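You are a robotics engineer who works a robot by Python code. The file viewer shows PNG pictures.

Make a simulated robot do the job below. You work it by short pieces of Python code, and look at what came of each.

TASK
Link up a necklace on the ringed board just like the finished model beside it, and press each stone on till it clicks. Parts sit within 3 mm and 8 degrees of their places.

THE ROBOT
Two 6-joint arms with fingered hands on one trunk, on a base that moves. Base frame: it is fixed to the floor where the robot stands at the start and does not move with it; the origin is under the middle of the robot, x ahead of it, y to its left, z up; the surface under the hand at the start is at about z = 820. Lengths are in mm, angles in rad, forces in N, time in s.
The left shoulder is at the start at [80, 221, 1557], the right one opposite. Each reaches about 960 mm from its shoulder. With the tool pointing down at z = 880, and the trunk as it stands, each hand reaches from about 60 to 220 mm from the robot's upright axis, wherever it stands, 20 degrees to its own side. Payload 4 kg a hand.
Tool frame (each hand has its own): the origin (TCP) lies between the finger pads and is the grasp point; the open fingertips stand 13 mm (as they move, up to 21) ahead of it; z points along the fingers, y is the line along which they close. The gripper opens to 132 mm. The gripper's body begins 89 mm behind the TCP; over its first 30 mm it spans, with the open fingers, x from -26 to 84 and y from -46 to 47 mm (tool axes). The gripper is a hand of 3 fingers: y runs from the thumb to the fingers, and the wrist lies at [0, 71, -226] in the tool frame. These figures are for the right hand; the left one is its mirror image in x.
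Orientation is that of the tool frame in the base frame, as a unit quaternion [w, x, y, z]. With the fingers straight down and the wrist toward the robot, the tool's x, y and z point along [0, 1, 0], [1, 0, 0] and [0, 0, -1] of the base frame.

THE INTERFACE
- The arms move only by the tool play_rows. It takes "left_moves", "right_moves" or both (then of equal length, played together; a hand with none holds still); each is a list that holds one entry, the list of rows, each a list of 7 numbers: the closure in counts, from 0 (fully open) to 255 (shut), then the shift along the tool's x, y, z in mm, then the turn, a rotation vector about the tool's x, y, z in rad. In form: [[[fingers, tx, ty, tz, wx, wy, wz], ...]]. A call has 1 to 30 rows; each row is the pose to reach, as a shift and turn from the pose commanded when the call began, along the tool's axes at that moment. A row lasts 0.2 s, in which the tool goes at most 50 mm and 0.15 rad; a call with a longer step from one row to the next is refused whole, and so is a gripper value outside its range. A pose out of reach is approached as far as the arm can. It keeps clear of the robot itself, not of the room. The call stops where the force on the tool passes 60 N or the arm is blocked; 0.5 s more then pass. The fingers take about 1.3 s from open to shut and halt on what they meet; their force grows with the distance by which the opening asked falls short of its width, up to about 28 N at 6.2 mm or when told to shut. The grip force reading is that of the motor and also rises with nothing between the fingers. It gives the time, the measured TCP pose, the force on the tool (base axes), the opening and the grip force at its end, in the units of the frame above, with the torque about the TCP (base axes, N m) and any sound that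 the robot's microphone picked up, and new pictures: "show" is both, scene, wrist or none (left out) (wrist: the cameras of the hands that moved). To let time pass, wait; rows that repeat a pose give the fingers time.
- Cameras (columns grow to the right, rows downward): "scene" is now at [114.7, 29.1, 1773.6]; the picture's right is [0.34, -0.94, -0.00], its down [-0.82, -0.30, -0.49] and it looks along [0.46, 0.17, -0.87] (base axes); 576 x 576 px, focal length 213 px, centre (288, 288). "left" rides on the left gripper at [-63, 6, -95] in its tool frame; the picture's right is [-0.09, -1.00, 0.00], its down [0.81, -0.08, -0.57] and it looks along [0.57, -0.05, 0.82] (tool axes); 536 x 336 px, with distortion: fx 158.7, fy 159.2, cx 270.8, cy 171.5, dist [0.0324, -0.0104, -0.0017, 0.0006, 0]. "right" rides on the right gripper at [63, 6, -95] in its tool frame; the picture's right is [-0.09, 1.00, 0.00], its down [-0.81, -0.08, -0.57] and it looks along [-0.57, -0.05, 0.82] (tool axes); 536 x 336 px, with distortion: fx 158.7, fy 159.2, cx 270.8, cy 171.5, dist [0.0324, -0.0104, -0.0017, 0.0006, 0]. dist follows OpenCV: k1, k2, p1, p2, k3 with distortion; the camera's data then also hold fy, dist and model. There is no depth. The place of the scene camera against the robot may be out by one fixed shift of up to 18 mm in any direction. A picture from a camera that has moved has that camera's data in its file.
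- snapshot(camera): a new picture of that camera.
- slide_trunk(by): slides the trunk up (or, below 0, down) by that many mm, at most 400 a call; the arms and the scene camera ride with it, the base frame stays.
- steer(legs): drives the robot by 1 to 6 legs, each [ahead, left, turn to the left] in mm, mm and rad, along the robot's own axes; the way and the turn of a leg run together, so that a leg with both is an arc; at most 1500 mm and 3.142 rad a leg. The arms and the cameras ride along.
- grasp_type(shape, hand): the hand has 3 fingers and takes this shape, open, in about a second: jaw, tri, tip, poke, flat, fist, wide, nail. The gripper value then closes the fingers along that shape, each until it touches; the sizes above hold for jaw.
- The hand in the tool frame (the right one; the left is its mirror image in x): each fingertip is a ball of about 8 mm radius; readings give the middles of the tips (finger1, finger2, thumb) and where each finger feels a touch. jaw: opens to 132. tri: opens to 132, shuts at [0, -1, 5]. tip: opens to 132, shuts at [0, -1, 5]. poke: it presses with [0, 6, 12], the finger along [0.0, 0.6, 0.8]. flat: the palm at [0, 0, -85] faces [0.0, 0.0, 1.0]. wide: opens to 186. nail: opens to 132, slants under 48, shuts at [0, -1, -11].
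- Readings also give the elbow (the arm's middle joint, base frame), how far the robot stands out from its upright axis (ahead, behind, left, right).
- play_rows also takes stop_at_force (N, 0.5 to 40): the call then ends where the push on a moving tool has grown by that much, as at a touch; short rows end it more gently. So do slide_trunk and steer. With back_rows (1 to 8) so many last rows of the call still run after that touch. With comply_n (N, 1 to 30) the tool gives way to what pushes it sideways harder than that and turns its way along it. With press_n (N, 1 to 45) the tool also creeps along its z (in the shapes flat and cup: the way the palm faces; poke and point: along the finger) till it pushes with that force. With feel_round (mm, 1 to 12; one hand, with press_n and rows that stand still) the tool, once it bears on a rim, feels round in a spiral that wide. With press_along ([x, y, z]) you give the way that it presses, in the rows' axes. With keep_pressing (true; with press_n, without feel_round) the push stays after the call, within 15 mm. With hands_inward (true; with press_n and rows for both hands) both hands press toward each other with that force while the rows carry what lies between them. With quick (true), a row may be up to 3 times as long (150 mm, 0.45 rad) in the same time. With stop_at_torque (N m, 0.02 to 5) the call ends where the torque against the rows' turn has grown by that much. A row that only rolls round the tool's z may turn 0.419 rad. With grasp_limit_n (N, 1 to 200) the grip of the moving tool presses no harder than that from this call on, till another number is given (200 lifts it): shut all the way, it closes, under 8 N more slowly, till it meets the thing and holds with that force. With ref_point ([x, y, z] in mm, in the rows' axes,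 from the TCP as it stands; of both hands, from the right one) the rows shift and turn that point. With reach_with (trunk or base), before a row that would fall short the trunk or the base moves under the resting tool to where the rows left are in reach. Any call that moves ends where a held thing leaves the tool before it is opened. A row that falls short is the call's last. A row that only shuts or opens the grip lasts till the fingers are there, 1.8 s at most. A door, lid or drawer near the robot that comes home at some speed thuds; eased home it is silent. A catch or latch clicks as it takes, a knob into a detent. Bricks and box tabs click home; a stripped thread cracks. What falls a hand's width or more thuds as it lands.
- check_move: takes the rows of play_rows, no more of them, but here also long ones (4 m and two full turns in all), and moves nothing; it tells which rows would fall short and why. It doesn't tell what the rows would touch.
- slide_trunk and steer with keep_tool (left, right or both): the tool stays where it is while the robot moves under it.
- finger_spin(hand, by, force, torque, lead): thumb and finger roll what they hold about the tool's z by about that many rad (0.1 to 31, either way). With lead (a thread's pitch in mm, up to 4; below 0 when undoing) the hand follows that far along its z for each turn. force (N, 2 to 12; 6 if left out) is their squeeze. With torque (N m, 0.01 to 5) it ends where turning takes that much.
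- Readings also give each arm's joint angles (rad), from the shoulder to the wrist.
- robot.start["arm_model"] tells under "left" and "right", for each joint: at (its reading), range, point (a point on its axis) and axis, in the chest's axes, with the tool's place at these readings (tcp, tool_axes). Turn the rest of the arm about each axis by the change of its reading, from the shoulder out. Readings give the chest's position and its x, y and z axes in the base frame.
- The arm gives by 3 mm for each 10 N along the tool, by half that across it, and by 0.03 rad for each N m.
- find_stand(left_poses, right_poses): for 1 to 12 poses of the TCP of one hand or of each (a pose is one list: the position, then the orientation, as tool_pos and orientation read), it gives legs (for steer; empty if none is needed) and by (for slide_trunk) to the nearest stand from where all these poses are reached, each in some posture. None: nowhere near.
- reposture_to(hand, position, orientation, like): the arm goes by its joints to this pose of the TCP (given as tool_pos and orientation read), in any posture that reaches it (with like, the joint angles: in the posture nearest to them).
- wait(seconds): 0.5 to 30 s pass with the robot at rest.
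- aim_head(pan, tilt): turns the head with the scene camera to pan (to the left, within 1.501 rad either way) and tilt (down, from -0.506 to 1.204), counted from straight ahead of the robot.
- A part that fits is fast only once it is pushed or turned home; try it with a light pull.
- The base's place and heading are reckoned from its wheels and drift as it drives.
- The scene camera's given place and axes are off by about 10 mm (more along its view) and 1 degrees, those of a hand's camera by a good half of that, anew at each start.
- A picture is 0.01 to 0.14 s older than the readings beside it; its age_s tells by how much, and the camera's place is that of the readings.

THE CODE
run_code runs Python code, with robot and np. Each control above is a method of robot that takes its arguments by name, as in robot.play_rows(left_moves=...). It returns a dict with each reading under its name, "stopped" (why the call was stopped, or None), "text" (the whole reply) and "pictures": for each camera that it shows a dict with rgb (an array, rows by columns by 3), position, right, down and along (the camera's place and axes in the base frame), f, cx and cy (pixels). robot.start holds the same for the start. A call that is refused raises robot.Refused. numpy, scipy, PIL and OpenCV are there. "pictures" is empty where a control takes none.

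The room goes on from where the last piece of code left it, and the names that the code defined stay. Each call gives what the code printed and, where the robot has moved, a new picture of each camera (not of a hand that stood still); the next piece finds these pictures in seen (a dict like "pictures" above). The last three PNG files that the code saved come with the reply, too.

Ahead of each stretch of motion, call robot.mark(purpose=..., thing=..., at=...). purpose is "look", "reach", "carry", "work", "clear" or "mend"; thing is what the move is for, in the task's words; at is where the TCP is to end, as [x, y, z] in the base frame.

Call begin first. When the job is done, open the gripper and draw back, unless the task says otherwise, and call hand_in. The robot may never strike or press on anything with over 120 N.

Request:
begin()

```text
The code runs in /workdir/runs/start0.
clock: 0.0
left_tool_pos: [728.6, 221.3, 1040.4]
left_orientation: [0.175, 0.685, 0.685, 0.175]
left_force: [0.7, 0.4, -0.2]
left_moment: [-0.02, -0.01, 0.01]
left_finger_gap: 131.7
left_grasp_force: 0.0
left_shape: jaw
left_fingertips: [[-12.1, 73.7, 5.3], [11.5, 74.1, 4.9], [-0.4, -74.2, 3.9]]
left_joint angles: [0.0, 0.637, 0.0, 1.037, 0.0, -1.868, 0.0]
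left_elbow: [334.2, 220.9, 1278.2]
right_tool_pos: [682.9, -51.5, 1129.0]
right_orientation: [-0.001, 0.707, 0.707, -0.002]
right_force: [0.4, 0.3, -0.3]
right_moment: [0.02, 0.03, -0.01]
right_finger_gap: 131.9
right_grasp_force: 0.0
right_shape: jaw
right_fingertips: [[12.5, 73.9, 5.2], [-12.5, 74.2, 4.9], [0.1, -74.9, 4.6]]
right_joint angles: [-0.248, 1.285, 0.0, 0.01, 0.171, -1.974, 0.258]
right_elbow: [437.4, -127.9, 1486.2]
trunk travel left (down, up): [-809.0, 31.0]
robot x, y, heading: [1.6, -0.4, -0.001]
stands out: [815.0, 290.0, 293.0, 307.0]
chest position: [6.4, 0.6, 1556.5]
chest axes: [[1.0, 0.0, -0.004], [0.0, 1.0, -0.0005], [0.004, 0.0005, 1.0]]
head pan, tilt: [0.349, 1.054]
at 0 s; pictures: scene, right, left
```

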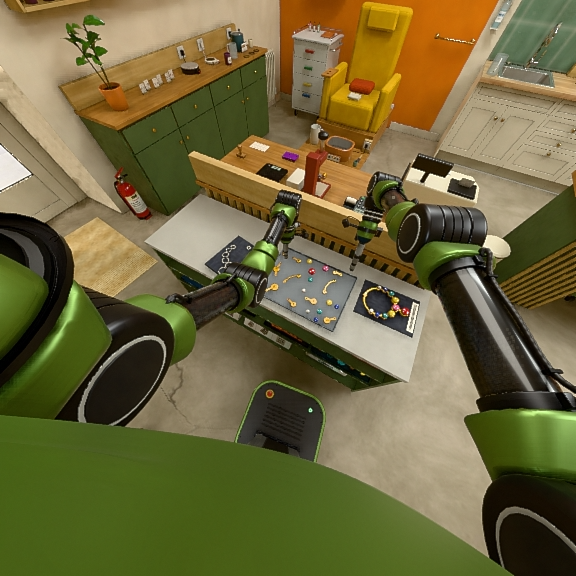

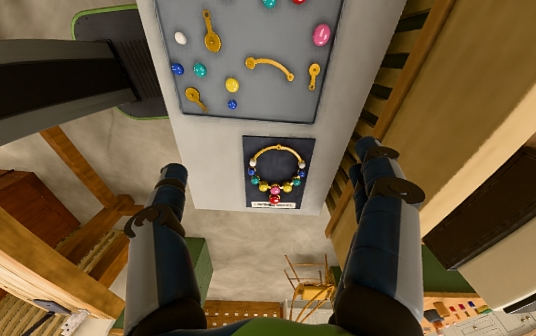

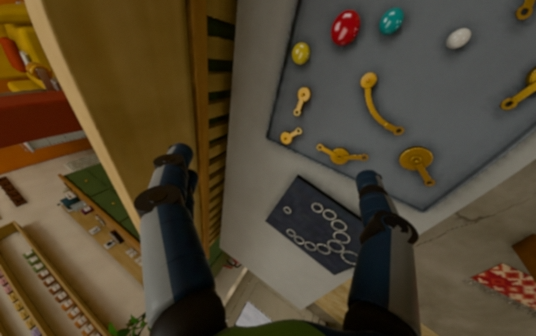

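```python
from PIL import Image
import numpy as np, cv2, os
print(robot.start.keys())
pics=robot.start['pictures']
for k,p in pics.items():
    print(k,{a:(b if a!='rgb' else b.shape) for a,b in p.items()})
def crop(p,box,s,name):
    im=Image.fromarray(p['rgb'] if isinstance(p,dict) else p).crop(box)
    im=im.resize((int(im.width*s),int(im.height*s)),Image.BICUBIC); im.save(name)
crop(pics['scene'],(190,210,440,370),5,'a.png')
crop(pics['right'],(140,0,380,230),5,'b.png')
crop(pics['left'],(240,0,536,300),4,'c.png')
print(robot.start['arm_model'])
print([m for m in dir(robot) if not m.startswith('_')])
```

```text
dict_keys(['stopped', 'text', 'clock', 'left_tool_pos', 'left_orientation', 'left_force', 'left_moment', 'left_finger_gap', 'left_grasp_force', 'left_shape', 'left_fingertips', 'left_joint angles', 'left_elbow', 'right_tool_pos', 'right_orientation', 'right_force', 'right_moment', 'right_finger_gap', 'right_grasp_force', 'right_shape', 'right_fingertips', 'right_joint angles', 'right_elbow', 'trunk travel left (down, up)', 'robot x, y, heading', 'stands out', 'chest position', 'chest axes', 'head pan, tilt', 'pictures', 'arm_model'])
scene {'position': array([ 114.7,   29.1, 1773.6]), 'right': array([ 3.413e-01, -9.400e-01, -9.000e-04]), 'down': array([-0.8191, -0.297 , -0.4908]), 'along': array([ 0.4611,  0.1682, -0.8713]), 'f': 213.1, 'cx': 288.0, 'cy': 288.0, 'age_s': 0.101, 'rgb': (576, 576, 3)}
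right {'position': array([ 687.9,   10.8, 1225.3]), 'right': array([ 0.9955, -0.0946, -0.0061]), 'down': array([-0.0738, -0.8129,  0.5777]), 'along': array([-0.0596, -0.5746, -0.8162]), 'f': 158.7, 'cx': 270.8, 'cy': 171.5, 'fy': 159.2, 'dist': array([ 0.0324, -0.0104, -0.0017,  0.0006,  0.    ]), 'model': 'radial', 'age_s': 0.1, 'rgb': (336, 536, 3)}
left {'position': array([ 689.5,  157.7, 1126. ]), 'right': array([-0.8743, -0.0928, -0.4763]), 'down': array([-0.3415,  0.815 ,  0.468 ]), 'along': array([ 0.3448,  0.5719, -0.7443]), 'f': 158.7, 'cx': 270.8, 'cy': 171.5, 'fy': 159.2, 'dist': array([ 0.0324, -0.0104, -0.0017,  0.0006,  0.    ]), 'model': 'radial', 'age_s': 0.109, 'rgb': (336, 536, 3)}
{'left': {'at': [0.0, 0.63687, 0.0, 1.0362, 0.0, -1.86803, -0.00017], 'range': [[-1.8675, 1.8675], [-1.15192, 2.16421], [0.0, 0.0], [0.03491, 2.56563], [-2.86234, 2.86234], [-2.00713, 2.00713], [-3.00197, 3.00197]], 'point': [[73.3, 220.0, 104.2], [73.8, 220.0, 0.6], [141.0, 220.1, -89.6], [328.4, 220.2, -277.3], [441.2, 220.2, -303.5], [672.5, 220.1, -278.8], [659.2, 220.2, -347.6]], 'axis': [[-0.004, -0.0005, 1.0], [0.0, -1.0, -0.0005], [0.0, 0.0, 0.0], [0.0, -1.0, -0.0005], [-0.9944, 0.0001, -0.106], [0.0, -1.0, -0.0006], [0.19, -0.0006, 0.9818]], 'slides': [False, False, False, False, False, False, False], 'tcp': [720.2, 220.3, -510.4], 'tool_axes': [[0.0001, 1.0, 0.0006], [0.8742, -0.0004, 0.4856], [0.4856, 0.0004, -0.8742]]}, 'right': {'at': [-0.24714, 1.28509, 0.0, 0.01065, 0.17104, -1.97449, 0.25901], 'range': [[-1.8675, 1.8675], [-1.15192, 2.16421], [0.0, 0.0], [0.03491, 2.56563], [-2.86234, 2.86234], [-2.00713, 2.00713], [-3.00197, 3.00197]], 'point': [[73.3, -221.7, 103.9], [73.8, -221.6, 0.3], [178.5, -195.2, -30.9], [433.3, -131.0, -67.5], [525.7, -107.7, -133.3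], [742.9, -52.9, -195.6], [698.1, -52.9, -249.4]], 'axis': [[0.004, 0.0005, -1.0], [0.2447, -0.9696, 0.0005], [0.0, 0.0, 0.0], [0.2447, -0.9696, 0.0005], [0.9342, 0.2356, -0.2678], [0.1969, -0.9667, -0.1635], [-0.6405, -0.0006, -0.7679]], 'slides': [False, False, False, False, False, False, False], 'tcp': [672.9, -53.0, -421.4], 'tool_axes': [[-0.0003, 1.0, -0.0005], [1.0, 0.0003, 0.003], [0.003, -0.0005, -1.0]]}}
['Refused', 'start']
at 0 s; pictures: a.png, b.png, c.png
```

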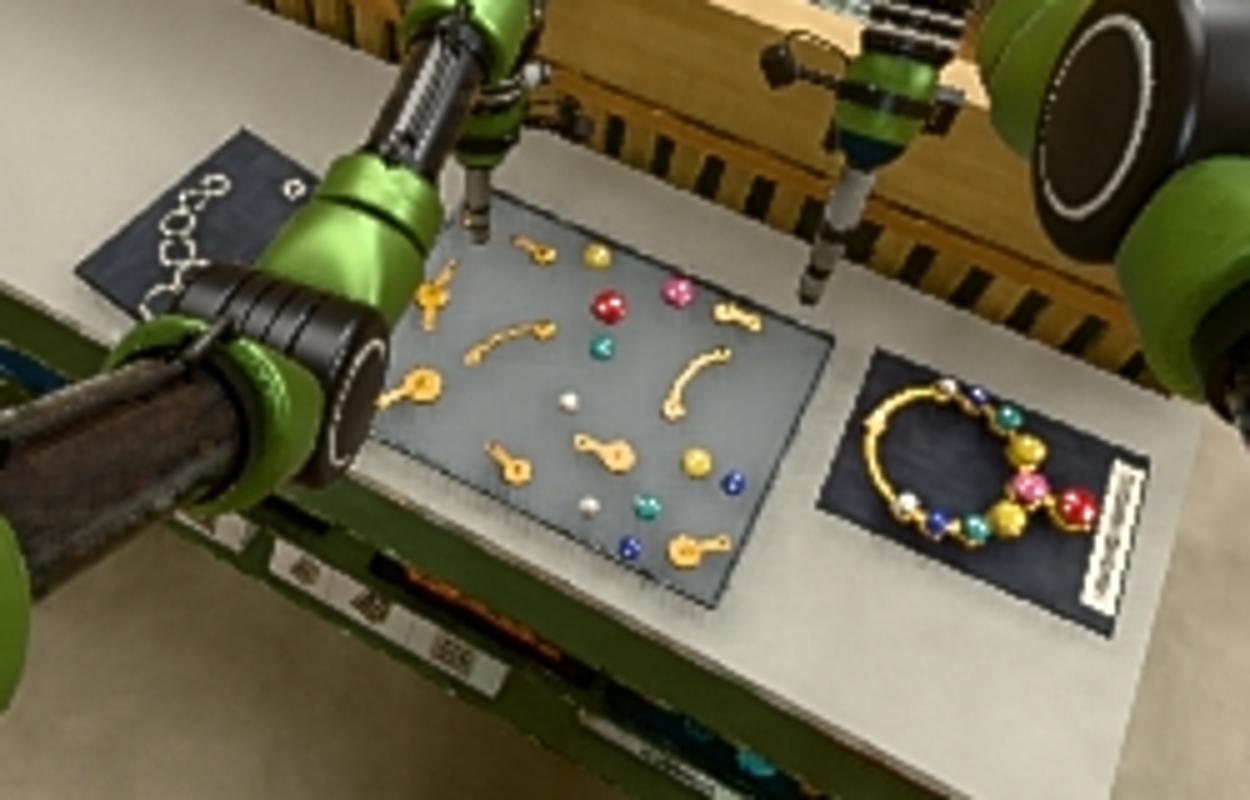

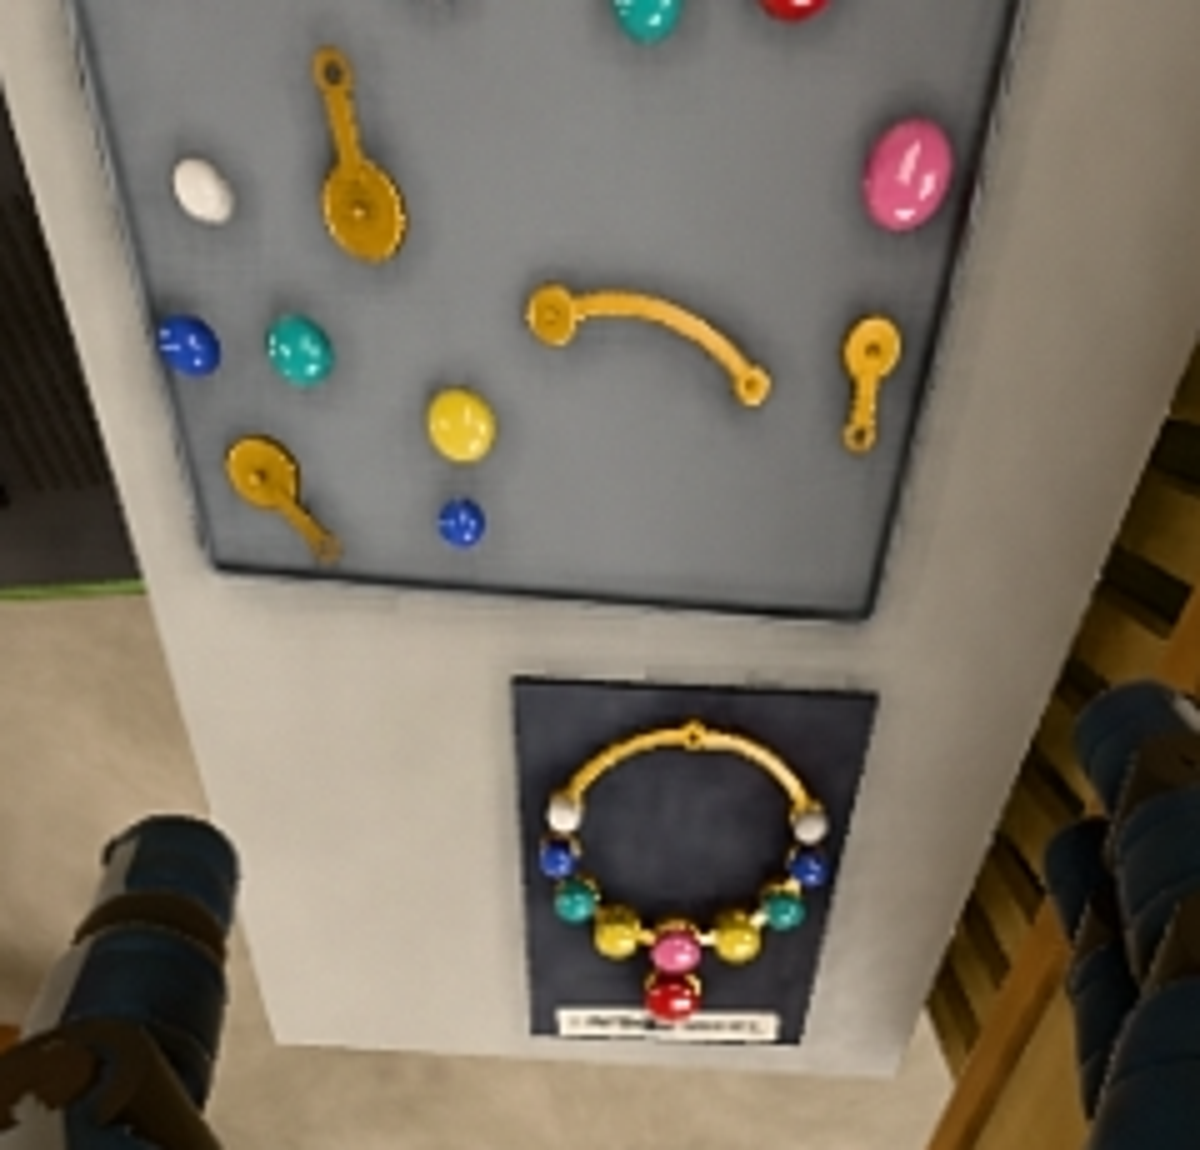

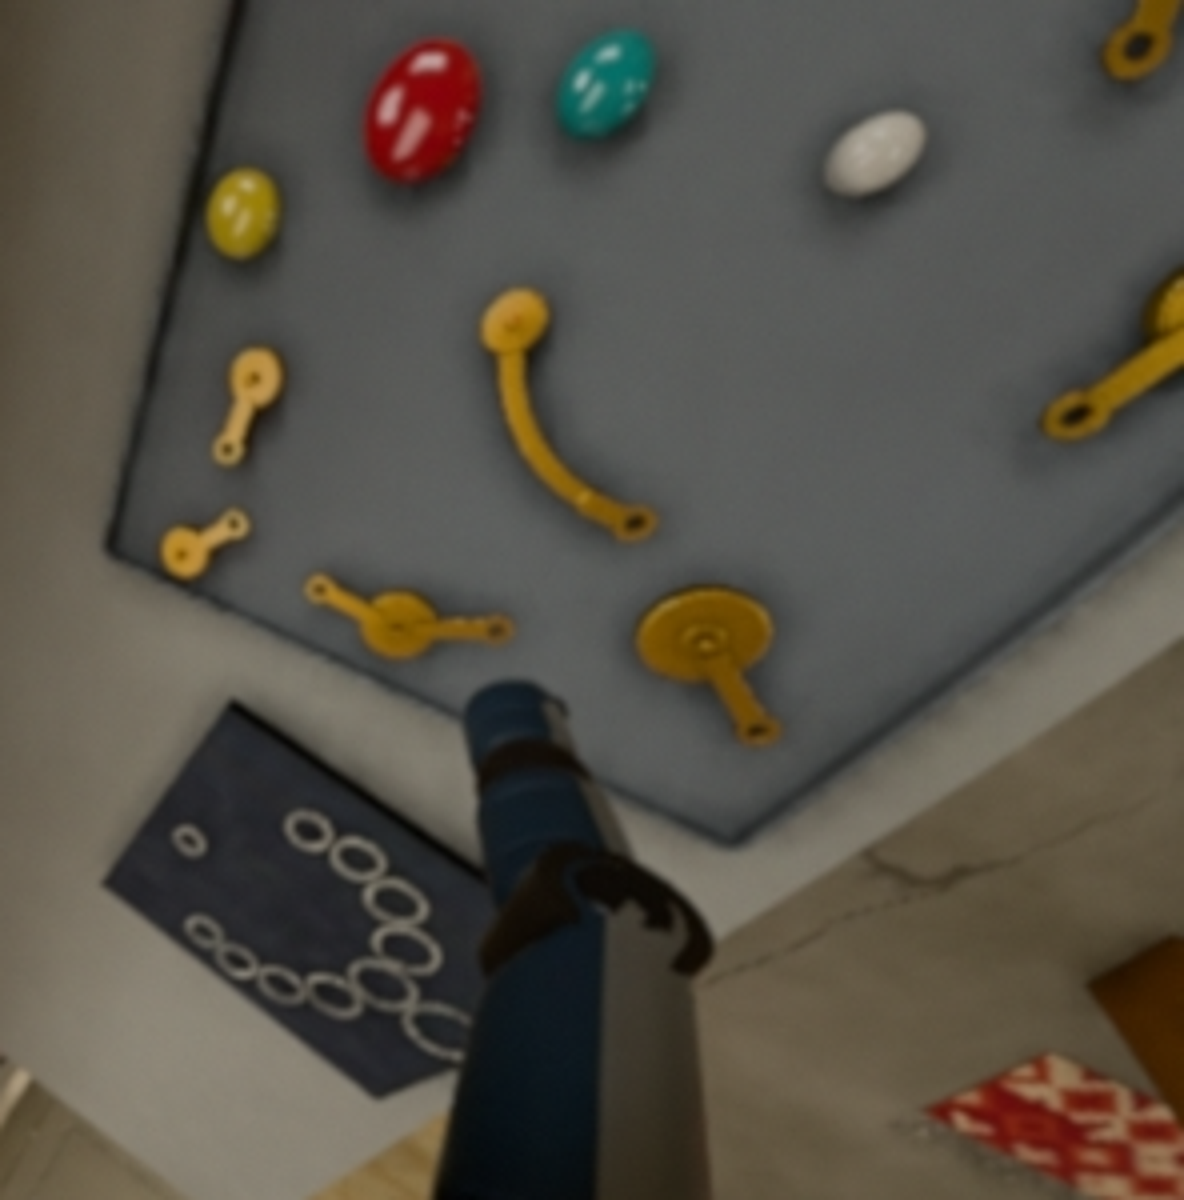

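```python
from scipy.spatial.transform import Rotation as Rot
from scipy.optimize import least_squares
from PIL import ImageDraw
np.set_printoptions(precision=2,suppress=True,linewidth=160)
def camR(p):
    R=np.array([p['right'],p['down'],p['along']],float)
    u,s,vt=np.linalg.svd(R); return u@vt
def proj(p,P):
    P=np.asarray(P,float); sh=P.shape[:-1]
    X=(P.reshape(-1,3)-p['position'])@camR(p).T
    z=np.maximum(X[:,2],1e-3)
    x=X[:,0]/z;y=X[:,1]/z
    if 'dist' in p:
        k1,k2,p1,p2,k3=p['dist']; r2=np.minimum(x*x+y*y,4.3)
        g=1+k1*r2+k2*r2*r2
        x,y=x*g+2*p1*x*y+p2*(r2+2*x*x), y*g+p1*(r2+2*y*y)+2*p2*x*y
    return np.stack([p['f']*x+p['cx'],p.get('fy',p['f'])*y+p['cy']],-1).reshape(sh+(2,))
def ray(p,uv):
    uv=np.asarray(uv,float).reshape(-1,2)
    xd=(uv[:,0]-p['cx'])/p['f']; yd=(uv[:,1]-p['cy'])/p.get('fy',p['f'])
    x,y=xd.copy(),yd.copy()
    if 'dist' in p:
        k1,k2,p1,p2,k3=p['dist']
        for i in range(30):
            r2=x*x+y*y; g=1+k1*r2+k2*r2*r2
            x,y=(xd-2*p1*x*y-p2*(r2+2*x*x))/g,(yd-p1*(r2+2*y*y)-2*p2*x*y)/g
    d=np.stack([x,y,np.ones_like(x)],-1)@camR(p)
    return d/np.linalg.norm(d,axis=1,keepdims=True)
def onz(p,uv,z):
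    d=ray(p,uv); t=(z-p['position'][2])/d[:,2]
    return np.squeeze(p['position']+d*t[:,None])
def tri(obs):
    A=np.zeros((3,3));b=np.zeros(3)
    for p,uv in obs:
        d=ray(p,uv)[0];M=np.eye(3)-np.outer(d,d);A+=M;b+=M@p['position']
    P=np.linalg.solve(A,b)
    return P,[np.round(proj(p,P)-uv,1) for p,uv in obs]
def ortho(p,x0,x1,y0,y1,z,s,name=None,grid=50,gain=1.0):
    # picture: up=+x, left=+y
    xs=x1-(np.arange(int((x1-x0)*s))+.5)/s; ys=y1-(np.arange(int((y1-y0)*s))+.5)/s
    X,Y=np.meshgrid(xs,ys,indexing='ij')
    uv=proj(p,np.stack([X,Y,np.full_like(X,z)],-1)).astype(np.float32)
    im=cv2.remap(p['rgb'],uv[...,0],uv[...,1],cv2.INTER_CUBIC)
    im=np.clip(im*gain,0,255).astype(np.uint8)
    I=Image.fromarray(im)
    if grid:
        d=ImageDraw.Draw(I,'RGBA')
        for x in np.arange(np.ceil(x0/grid)*grid,x1,grid):
            d.line([(0,(x1-x)*s),(I.width,(x1-x)*s)],fill=(0,255,255,70)); d.text((2,(x1-x)*s),str(int(x)),fill=(255,0,0,255))
        for y in np.arange(np.ceil(y0/grid)*grid,y1,grid):
            d.line([((y1-y)*s,0),((y1-y)*s,I.height)],fill=(0,255,255,70)); d.text(((y1-y)*s+2,2),str(int(y)),fill=(255,0,0,255))
    if name: I.save(name)
    return I
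P0=pics
ortho(P0['scene'],400,900,-450,650,820,1.4,'a.png')
ortho(P0['right'],400,900,-450,650,820,1.4,'b.png')
ortho(P0['left'],400,900,-450,650,820,1.4,'c.png',gain=1.5)
```

```text
at 0 s; pictures: a.png, b.png, c.png
```

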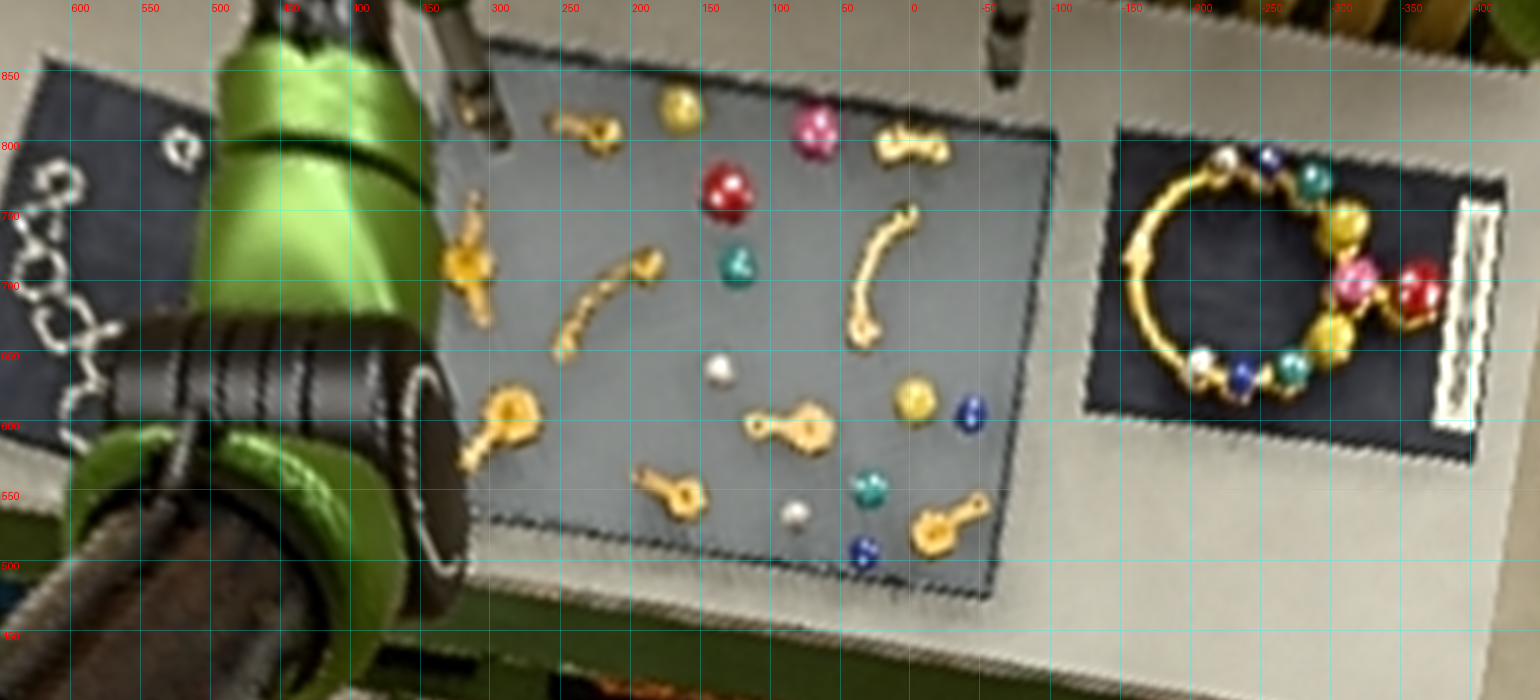

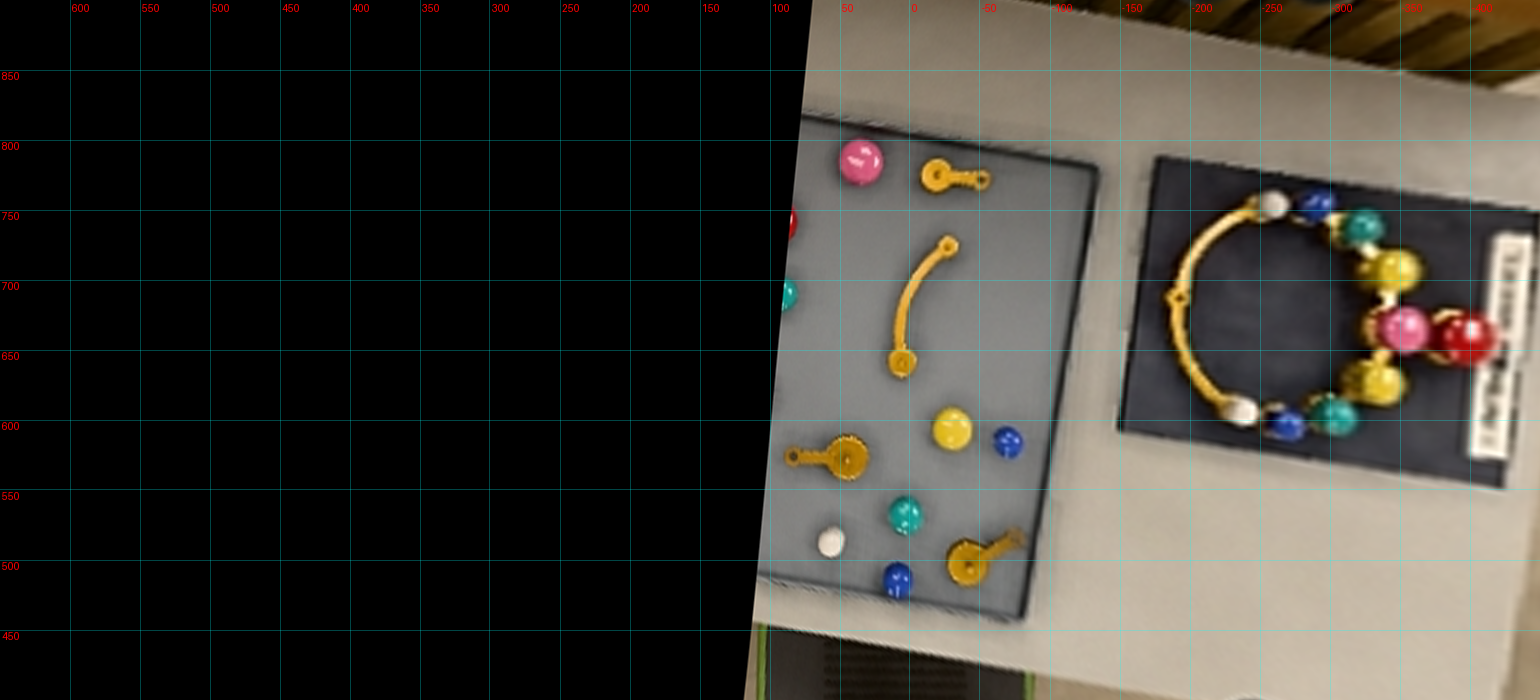

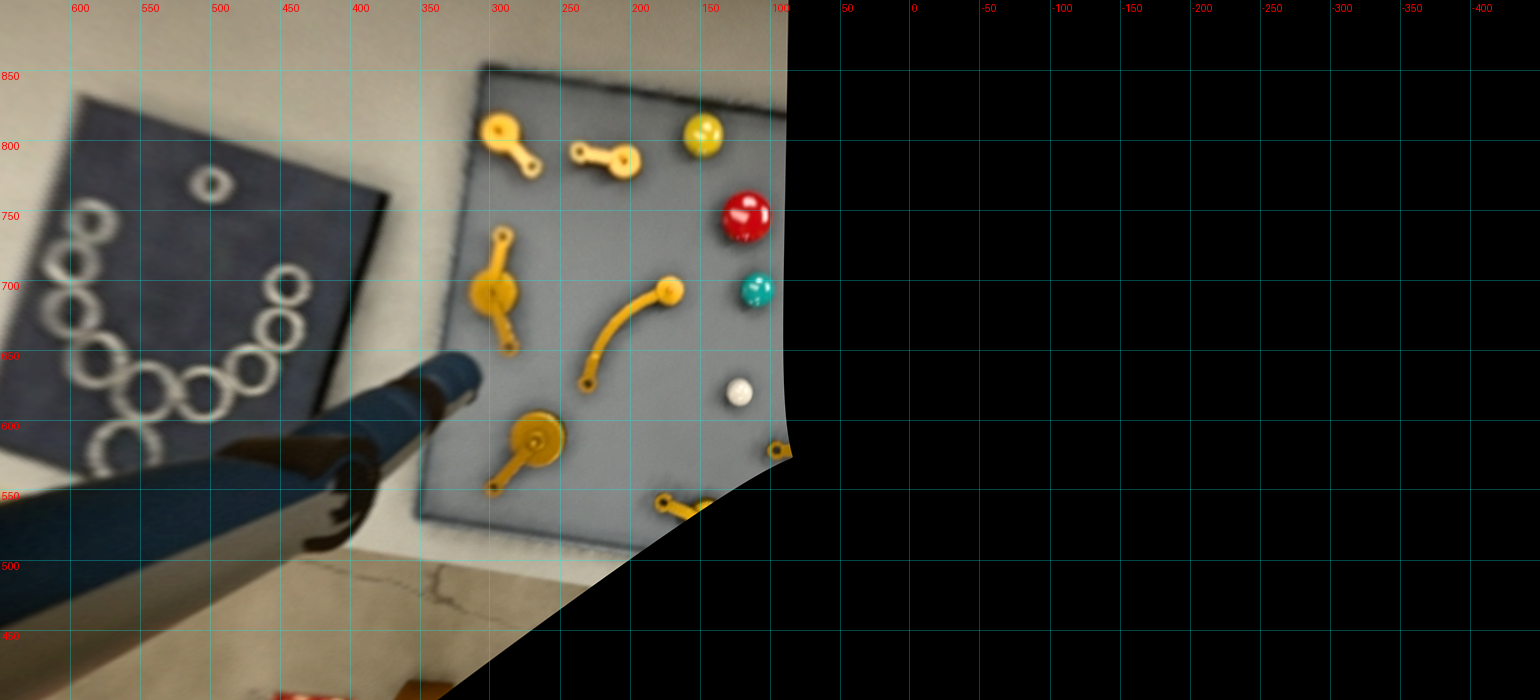

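```python
AM=robot.start['arm_model']
def fk(hand,q,full=False):
    m=AM[hand]; R=np.eye(3); t=np.zeros(3); pts=[];axs=[]
    for i in range(7):
        a=np.array(m['axis'][i],float); p=np.array(m['point'][i],float)
        pts.append(R@p+t); axs.append(R@a)
        if np.linalg.norm(a)<.5: continue
        Ri=Rot.from_rotvec(a/np.linalg.norm(a)*(q[i]-m['at'][i])).as_matrix()
        t=R@(p-Ri@p)+t; R=R@Ri
    T=np.array(m['tool_axes']).T
    u,s,vt=np.linalg.svd(T);T=u@vt
    out=(R@np.array(m['tcp'])+t, R@T)
    return out+(np.array(pts),np.array(axs)) if full else out
def ik(hand,pos,Rt,q0,it=60):
    rng=np.array(AM[hand]['range']); q=np.array(q0,float)
    for k in range(it):
        p,R,pts,axs=fk(hand,q,True)
        e=np.r_[pos-p,300*Rot.from_matrix(Rt@R.T).as_rotvec()]
        if np.linalg.norm(e)<.2: break
        J=np.vstack([np.cross(axs,p-pts).T,300*axs.T])
        dq=J.T@np.linalg.solve(J@J.T+400*np.eye(6),e)
        m=np.abs(dq).max()
        if m>.4:dq*=.4/m
        q=np.clip(q+dq,rng[:,0],rng[:,1])
    return q,np.linalg.norm(e)
def Rdown(yaw):
    # yaw = direction of the tool's y in the base frame
    y=np.array([np.cos(yaw),np.sin(yaw),0]);z=np.array([0,0,-1.]);return np.array([np.cross(y,z),y,z]).T
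def q2R(q): return Rot.from_quat([q[1],q[2],q[3],q[0]]).as_matrix()
def R2q(R):
    x,y,z,w=Rot.from_matrix(R).as_quat(); return [w,x,y,z]
S=P0['scene']
# table corners and wall
for uv in [(146,242),(201,194),(431,293),(407,381)]: print('table',onz(S,uv,820))
for z in [1000,1050,1100,1150]:
    print(z,[onz(S,uv,z) for uv in [(189,157),(197,151),(420,240)]])
print('base',[onz(S,uv,250) for uv in [(262,380),(322,392),(325,430)]])
crop(S,(130,120,470,420),3.5,'a.png')
# reach map, right hand, chest frame
for dz in [-250,-350,-450,-550]:
  print('TCP z rel chest',dz)
  for dx in [400,550,700]:
    s=''
    for yaw in range(-180,180,20):
        best=None
        for q0 in ([0,.5,0,1.2,0,-1,np.radians(-yaw)*.9],[0,.5,0,1.2,0,-1,np.radians(yaw)*.9]):
            q,e=ik('right',np.array([dx,-221,dz]),Rdown(np.radians(yaw)),q0)
            if e<1: best=q
        s+=' %4d'%yaw if best is not None else '    .'
    print(dx,s)
```

```text
table [ 626.52 1099.8   820.  ]
table [1110.   1024.27  820.  ]
table [ 838.92 -477.73  820.  ]
table [ 373.04 -397.91  820.  ]
1000 [array([1210.27, 1099.4 , 1000.  ]), array([1287.44, 1088.46, 1000.  ]), array([ 985.58, -323.66, 1000.  ])]
1050 [array([1139.46, 1030.22, 1050.  ]), array([1211.64, 1019.99, 1050.  ]), array([ 929.29, -300.86, 1050.  ])]
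1100 [array([1068.65,  961.04, 1100.  ]), array([1135.85,  951.52, 1100.  ]), array([ 873.  , -278.06, 1100.  ])]
1150 [array([ 997.84,  891.87, 1150.  ]), array([1060.05,  883.05, 1150.  ]), array([ 816.72, -255.26, 1150.  ])]
base [array([207.27, 246.71, 250.  ]), array([ 273.48, -144.64,  250.  ]), array([  82.31, -216.09,  250.  ])]
TCP z rel chest -250
400     .    .    .    .    .    .    .    .    .    .    .    .    .    .    .    .    .    .
550     . -160    .    .    .    .    .    .    .    .    .    .    .    .    .    .    .  160
700     . -160 -140 -120 -100    .    .    .    .    .    .    .    .    .    .  120  140  160
TCP z rel chest -350
400     . -160 -140    .    .    .    .    .    .    .    .    .    .    .    .    .  140  160
550     . -160 -140 -120    .    .    .    .    .    .    .    .    .    .    .  120  140  160
700     . -160 -140 -120 -100    .    .    .    .    .    .    .    .    .  100  120  140  160
TCP z rel chest -450
400     . -160 -140 -120    .    .    .    .    .    .    .    .    .    .    .  120  140  160
550     . -160 -140 -120 -100    .    .    .    .    .    .    .    .    .  100  120  140  160
700     . -160 -140 -120 -100  -80  -60    .    .    .    .    .   60   80  100  120  140  160
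TCP z rel chest -550
400     . -160 -140 -120 -100    .    .    .    .    .    .    .    .    .  100  120  140  160
550     . -160 -140 -120 -100  -80    .    .    .    .    .    .    .   80  100  120  140  160
700     . -160 -140 -120 -100  -80    .    .    .    .    .    .    .   80  100  120  140  160
at 0 s; pictures: a.png
```

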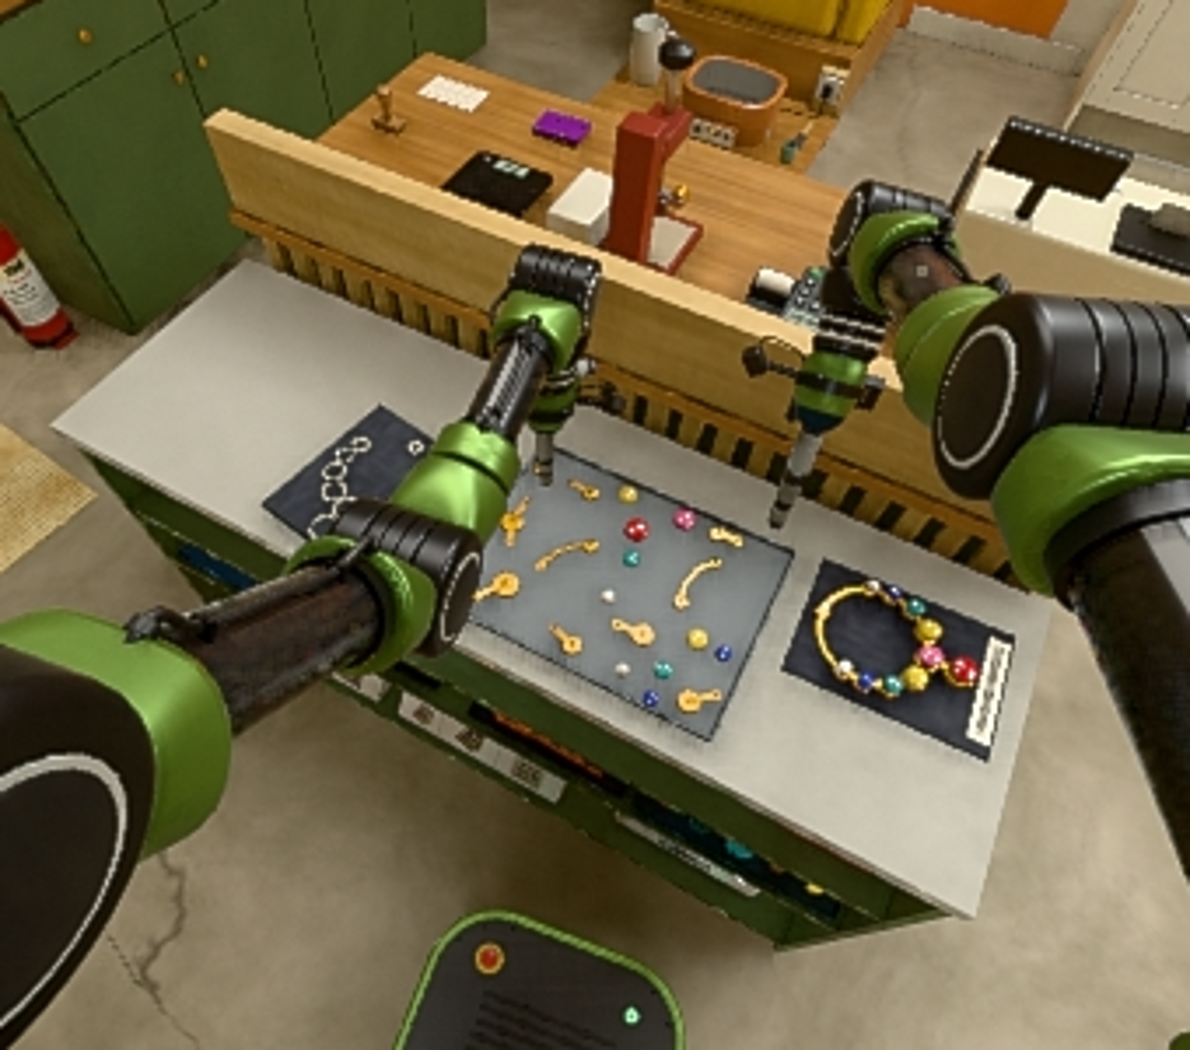

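```python
import time
t0=time.time()
def reach(hand,pos,Rt,margin=.04):
    rng=np.array(AM[hand]['range']); out=[]
    sh=np.array(AM[hand]['point'][1]); az=np.arctan2(pos[1]-sh[1],pos[0]-sh[0])
    yaw=np.arctan2(Rt[1,1],Rt[0,1]); rel=(yaw-az+np.pi)%(2*np.pi)-np.pi
    sg=-1 if hand=='right' else 1
    for s in (1,-1):
        q,e=ik(hand,pos,Rt,[sg*az,.6,0,.8,0,-1.3,s*rel*.9],it=40)
        if e<1:
            m=np.minimum(q-rng[:,0],rng[:,1]-q); m[2]=9
            if m.min()>margin: return q
    return None
for r in [320,400,480,540,600]:
    print('r',r)
    for yaw in [0,30,50,70,90,110,140,165,175]:
        s=''
        for dz in range(-350,-851,-25):
            q=reach('right',np.array([74+r,-221.6,dz]),Rdown(np.radians(yaw)))
            s+='#' if q is not None else '.'
        print('  %4d'%yaw,s)
print(list(range(-350,-851,-25)),time.time()-t0)
```

```text
r 320
     0 ................####.
    30 ...............#####.
    50 ..............######.
    70 ...........##########
    90 .......##############
   110 ....#################
   140 #####################
   165 .####################
   175 ...............######
r 400
     0 ...............##....
    30 ..............####...
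    50 .............#####...
    70 ..........#########..
    90 .......############..
   110 ...#################.
   140 #####################
   165 #####################
   175 ................#####
r 480
     0 .............#.......
    30 ............###......
    50 ...........####......
    70 .........#######.....
    90 .....############....
   110 .#################...
   140 ###################..
   165 ###################..
   175 ................###..
r 540
     0 ..........#..........
    30 ..........#..........
    50 .........###.........
    70 .......######........
    90 ....##########.......
   110 ################.....
   140 #################....
   165 #################....
   175 ...............##....
r 600
     0 .....................
    30 .....................
    50 .......#.............
    70 .....#####...........
    90 .##########..........
   110 #############........
   140 ##############.......
   165 ###############......
   175 ..............#......
[-350, -375, -400, -425, -450, -475, -500, -525, -550, -575, -600, -625, -650, -675, -700, -725, -750, -775, -800, -825, -850] 47.643500089645386
at 0 s; pictures: none, as the robot has not moved
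```

```python
ortho(P0['scene'],-300,700,-600,700,200,0.9,'a.png',grid=100)
ortho(P0['right'],-300,700,-600,700,200,0.9,'b.png',grid=100)
ortho(P0['scene'],-300,900,-700,1200,0,0.7,'c.png',grid=100)
```

```text
at 0 s; pictures: a.png, b.png, c.png
```

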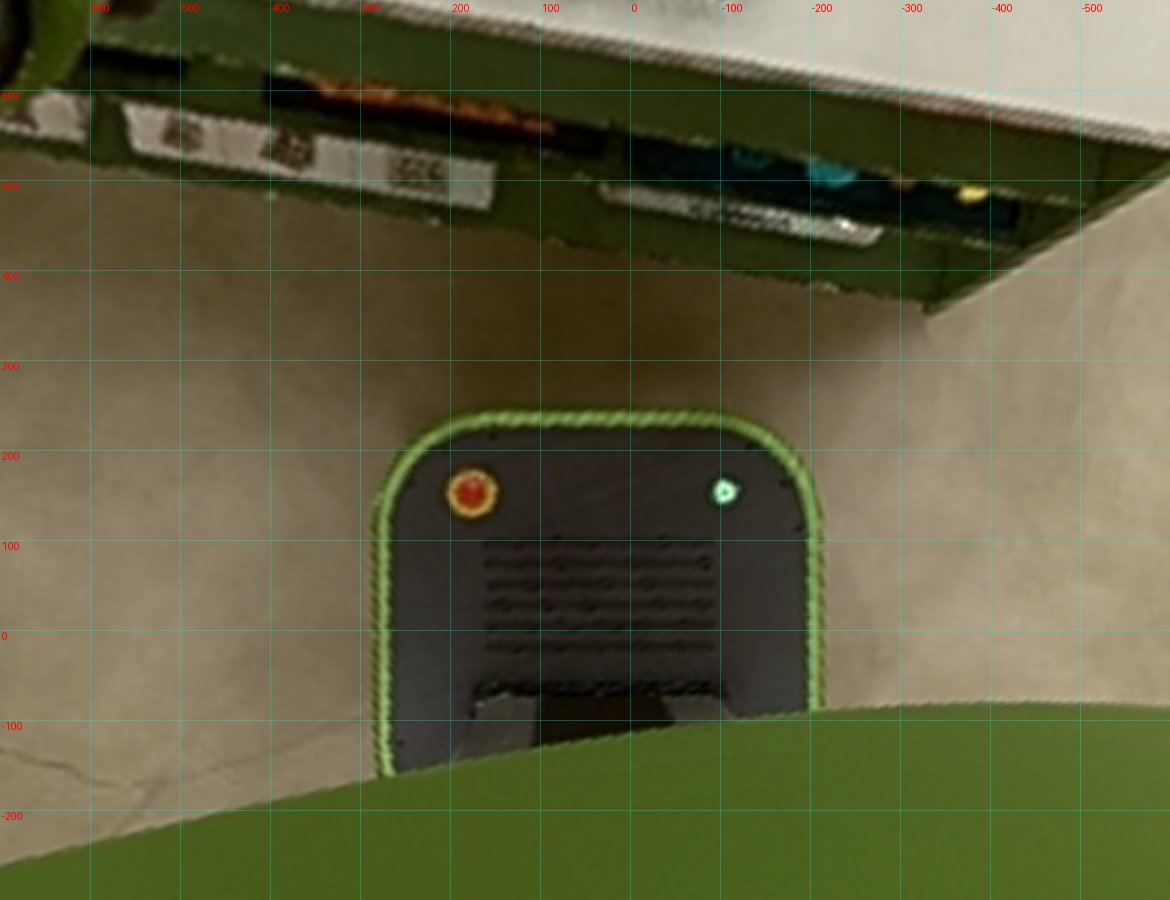

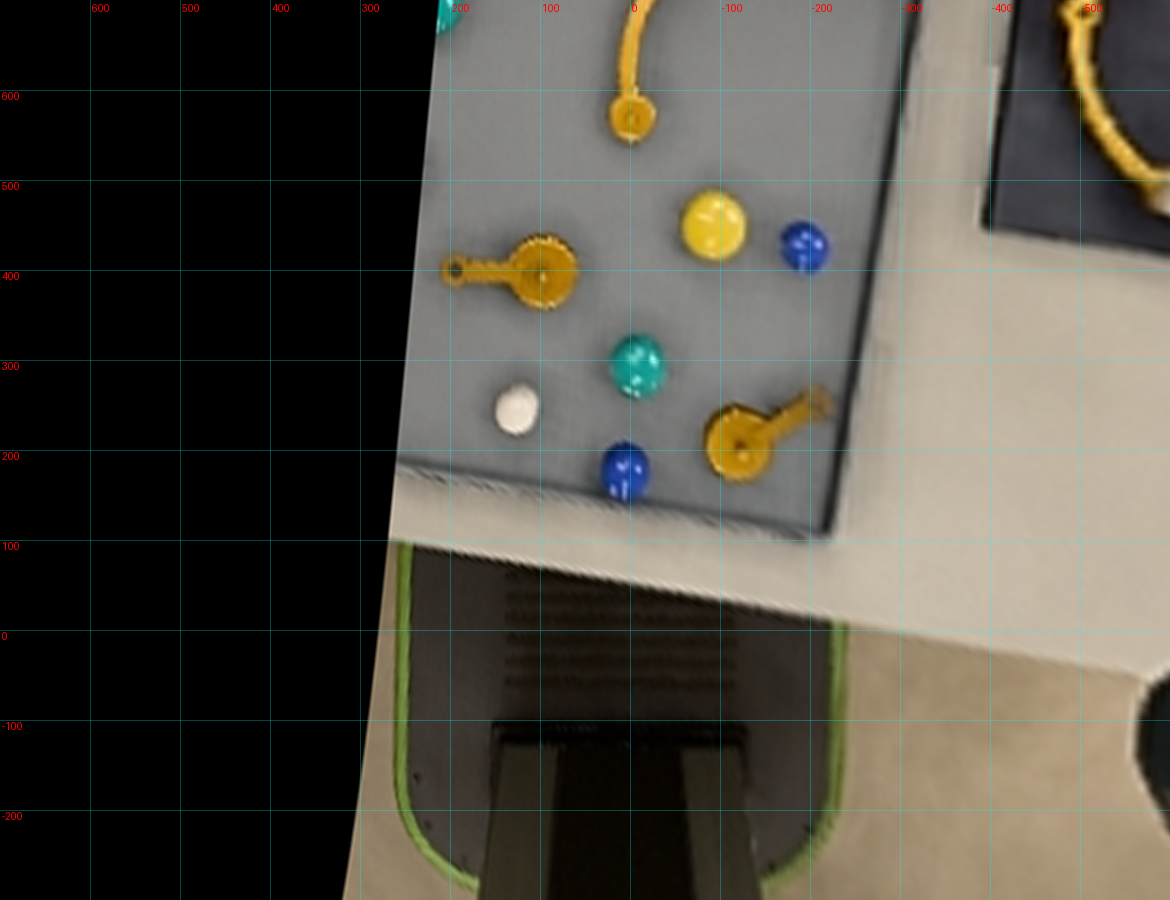

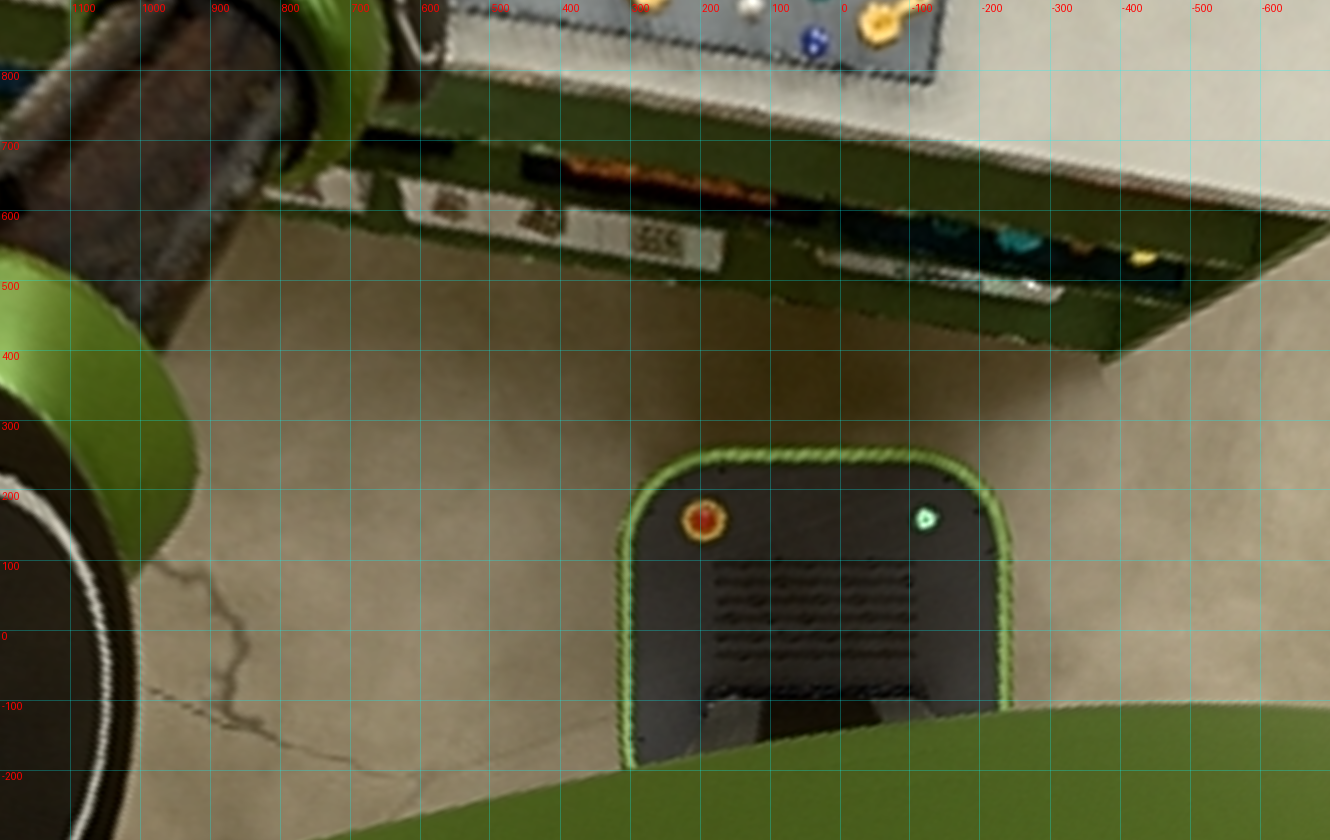

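```python
from scipy.interpolate import PchipInterpolator
from scipy.spatial.transform import Slerp
import pickle
last=robot.start
LOG=[]   # right-camera pictures with the tool pose
def pose(hand='right',r=None):
    r=r or last
    return np.array(r[hand+'_tool_pos'],float), q2R(r[hand+'_orientation'])
def yawof(R): return np.degrees(np.arctan2(R[1,1]-0*R[0,0],R[0,1]))
def chest(r=None):
    r=r or last
    A=np.array(r['chest axes']).T; u,s,vt=np.linalg.svd(A)
    return np.array(r['chest position'],float),u@vt
def shoulder(hand='right'):
    c,A=chest(); return c+A@np.array(AM[hand]['point'][1])
def Ryt(yaw,tilt,pos,hand='right'):
    s=shoulder(hand); az=np.arctan2(pos[1]-s[1],pos[0]-s[0])
    ax=np.array([np.sin(az),-np.cos(az),0])   # tips swing away from the shoulder
    return Rot.from_rotvec(ax*np.radians(tilt)).as_matrix()@Rdown(np.radians(yaw))
def torows(poses,grips,hand='right'):
    p0,R0=pose(hand); rows=[]
    if np.isscalar(grips): grips=[grips]*len(poses)
    for (p,R),g in zip(poses,grips):
        rows.append([float(np.clip(g,0,255))]+list(map(float,R0.T@(p-p0)))+list(map(float,Rot.from_matrix(R0.T@R).as_rotvec())))
    return rows
def resample(P,Rs,n=None,vmax=42,wmax=.135,ease=True):
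    P=np.array(P); r=Rot.from_matrix(np.array(Rs))
    c=np.maximum(np.linalg.norm(np.diff(P,axis=0),axis=1)/vmax,(r[:-1].inv()*r[1:]).magnitude()/wmax)+1e-9
    s=np.r_[0,np.cumsum(c)]
    if n is None: n=max(2,int(np.ceil(s[-1]+(1.4 if ease else 0))))
    w=np.ones(n)
    if ease and n>=4: w[0]=.55;w[-1]=.35;w[-2]=.75
    elif ease and n>=2: w[-1]=.6
    t=np.minimum(np.cumsum(w)/w.sum()*s[-1],s[-1])
    Pn=np.stack([np.interp(t,s,P[:,i]) for i in range(3)],1)
    return list(zip(Pn,Slerp(s,r)(t).as_matrix()))
def path(wps,hand='right',n=None,yaw0=None,**k):
    """wps: (pos,yaw,tilt) after the present pose; yaw is unwrapped, degrees"""
    p0,R0=pose(hand)
    s=shoulder(hand); az=np.arctan2(p0[1]-s[1],p0[0]-s[0])
    t0=np.degrees(np.arcsin(R0[:,2]@[np.cos(az),np.sin(az),0]))
    y0=yawof(Ryt(0,t0,p0,hand)@Rdown(0).T) if False else yawof((Ryt(0,t0,p0,hand)@Rdown(0).T).T@R0)
    ref=np.degrees(az) if yaw0 is None else yaw0
    y0=(y0-ref+180)%360-180+ref
    W=np.array([list(p0)+[y0,t0]]+[list(w[0])+[w[1],w[2]] for w in wps],float)
    d=np.diff(W,axis=0); c=np.maximum(np.linalg.norm(d[:,:3],axis=1)/42,np.linalg.norm(d[:,3:],axis=1)/7.7)+1e-3
    u=np.r_[0,np.cumsum(c)]; uu=np.linspace(0,u[-1],200)
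    F=PchipInterpolator(u,W)(uu)
    E=Rot.from_matrix(Ryt(y0,t0,p0,hand).T@R0).as_rotvec()
    Rs=[Ryt(f[3],f[4],f[:3],hand)@Rot.from_rotvec(E*(1-a/u[-1])).as_matrix() for f,a in zip(F,uu)]
    return resample(F[:,:3],Rs,n=n,**k)
def ikpath(poses,hand='right',dz=0,q=None,verbose=True):
    c,A=chest(); c=c+[0,0,dz]; q=np.array(last[hand+'_joint angles'] if q is None else q,float); out=[]
    for p,R in poses:
        q,e=ik(hand,A.T@(p-c),A.T@R,q); out.append(np.r_[q,e])
    out=np.array(out)
    if verbose: print('ik err max %.1f'%out[:,7].max(),'qmin',out[:,:7].min(0),'qmax',out[:,:7].max(0),'end',out[-1,:7])
    return out
def brief(r):
    p,R=pose('right',r)
    print('t',r['clock'],'stop',r['stopped'],'| pos',p,'yaw %.1f'%yawof(R),'z',R[:,2].round(3),'F',r['right_force'],'gap',r['right_finger_gap'],'grip',r['right_grasp_force'],{k:v for k,v in r.items() if 'sound' in k or 'touch' in k or 'heard' in k})
def note(r,tag=''):
    global last
    last=r; brief(r)
    return r
def snap(tag=''):
    r=robot.snapshot(camera='right'); p=dict(r['pictures']['right'])
    rr=r if 'right_tool_pos' in r else last
    p['tp'],p['tR']=pose('right',rr); p['tag']=tag; p['tips']=np.array(rr['right_fingertips']); LOG.append(p); return p
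p=dict(P0['right']); p['tp'],p['tR']=pose(); p['tag']='start'; LOG.append(p)
pr=path([([640,-235,1045],-30,14)],n=9)
pl=path([([470,270,1120],0,48)],'left',n=9)
ikpath(pr);ikpath(pl,'left')
rr=torows(pr,0);rl=torows(pl,0,'left')
print(robot.check_move(left_moves=[rl],right_moves=[rr])['text'])
```

```text
ik err max 762.6 qmin [-0.23  0.53  0.    0.03 -2.86 -1.93 -2.72] qmax [0.09 1.29 0.   1.23 0.18 2.01 0.27] end [ 0.09  0.53  0.    1.23 -2.8   2.01 -2.61]
ik err max 6.9 qmin [ 0.01 -0.21  0.    1.16 -0.09 -2.01 -0.1 ] qmax [ 0.09  0.57  0.    2.31 -0.   -1.9  -0.01] end [ 0.09 -0.21  0.    2.31 -0.09 -1.96 -0.1 ]
right hand would fall short: row 1, 2, 3, 4, 5, 6, 7, 8, 9 (row 1: joint 3, 5 at its end (1 is at the shoulder); short by 11.0 mm and 0.035 rad; no clear posture reaches the last pose from here; it does with the base 0.0 mm ahead and -200.0 to the left; it does with the tool turned by [0.07, -0.244, 0.017] rad about the base axes; with reach_with the robot looks for a place from which the rows are in reach)
left fingertips at the last pose, as now bent (base frame): [[523.0, 255.0, 1171.0], [522.0, 279.0, 1173.0], [421.0, 273.0, 1063.0]]
right fingertips at the last pose, as now bent (base frame): [[704.0, -263.0, 1059.0], [693.0, -284.0, 1057.0], [573.0, -199.0, 1027.0]]
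at 0 s; pictures: scene
```

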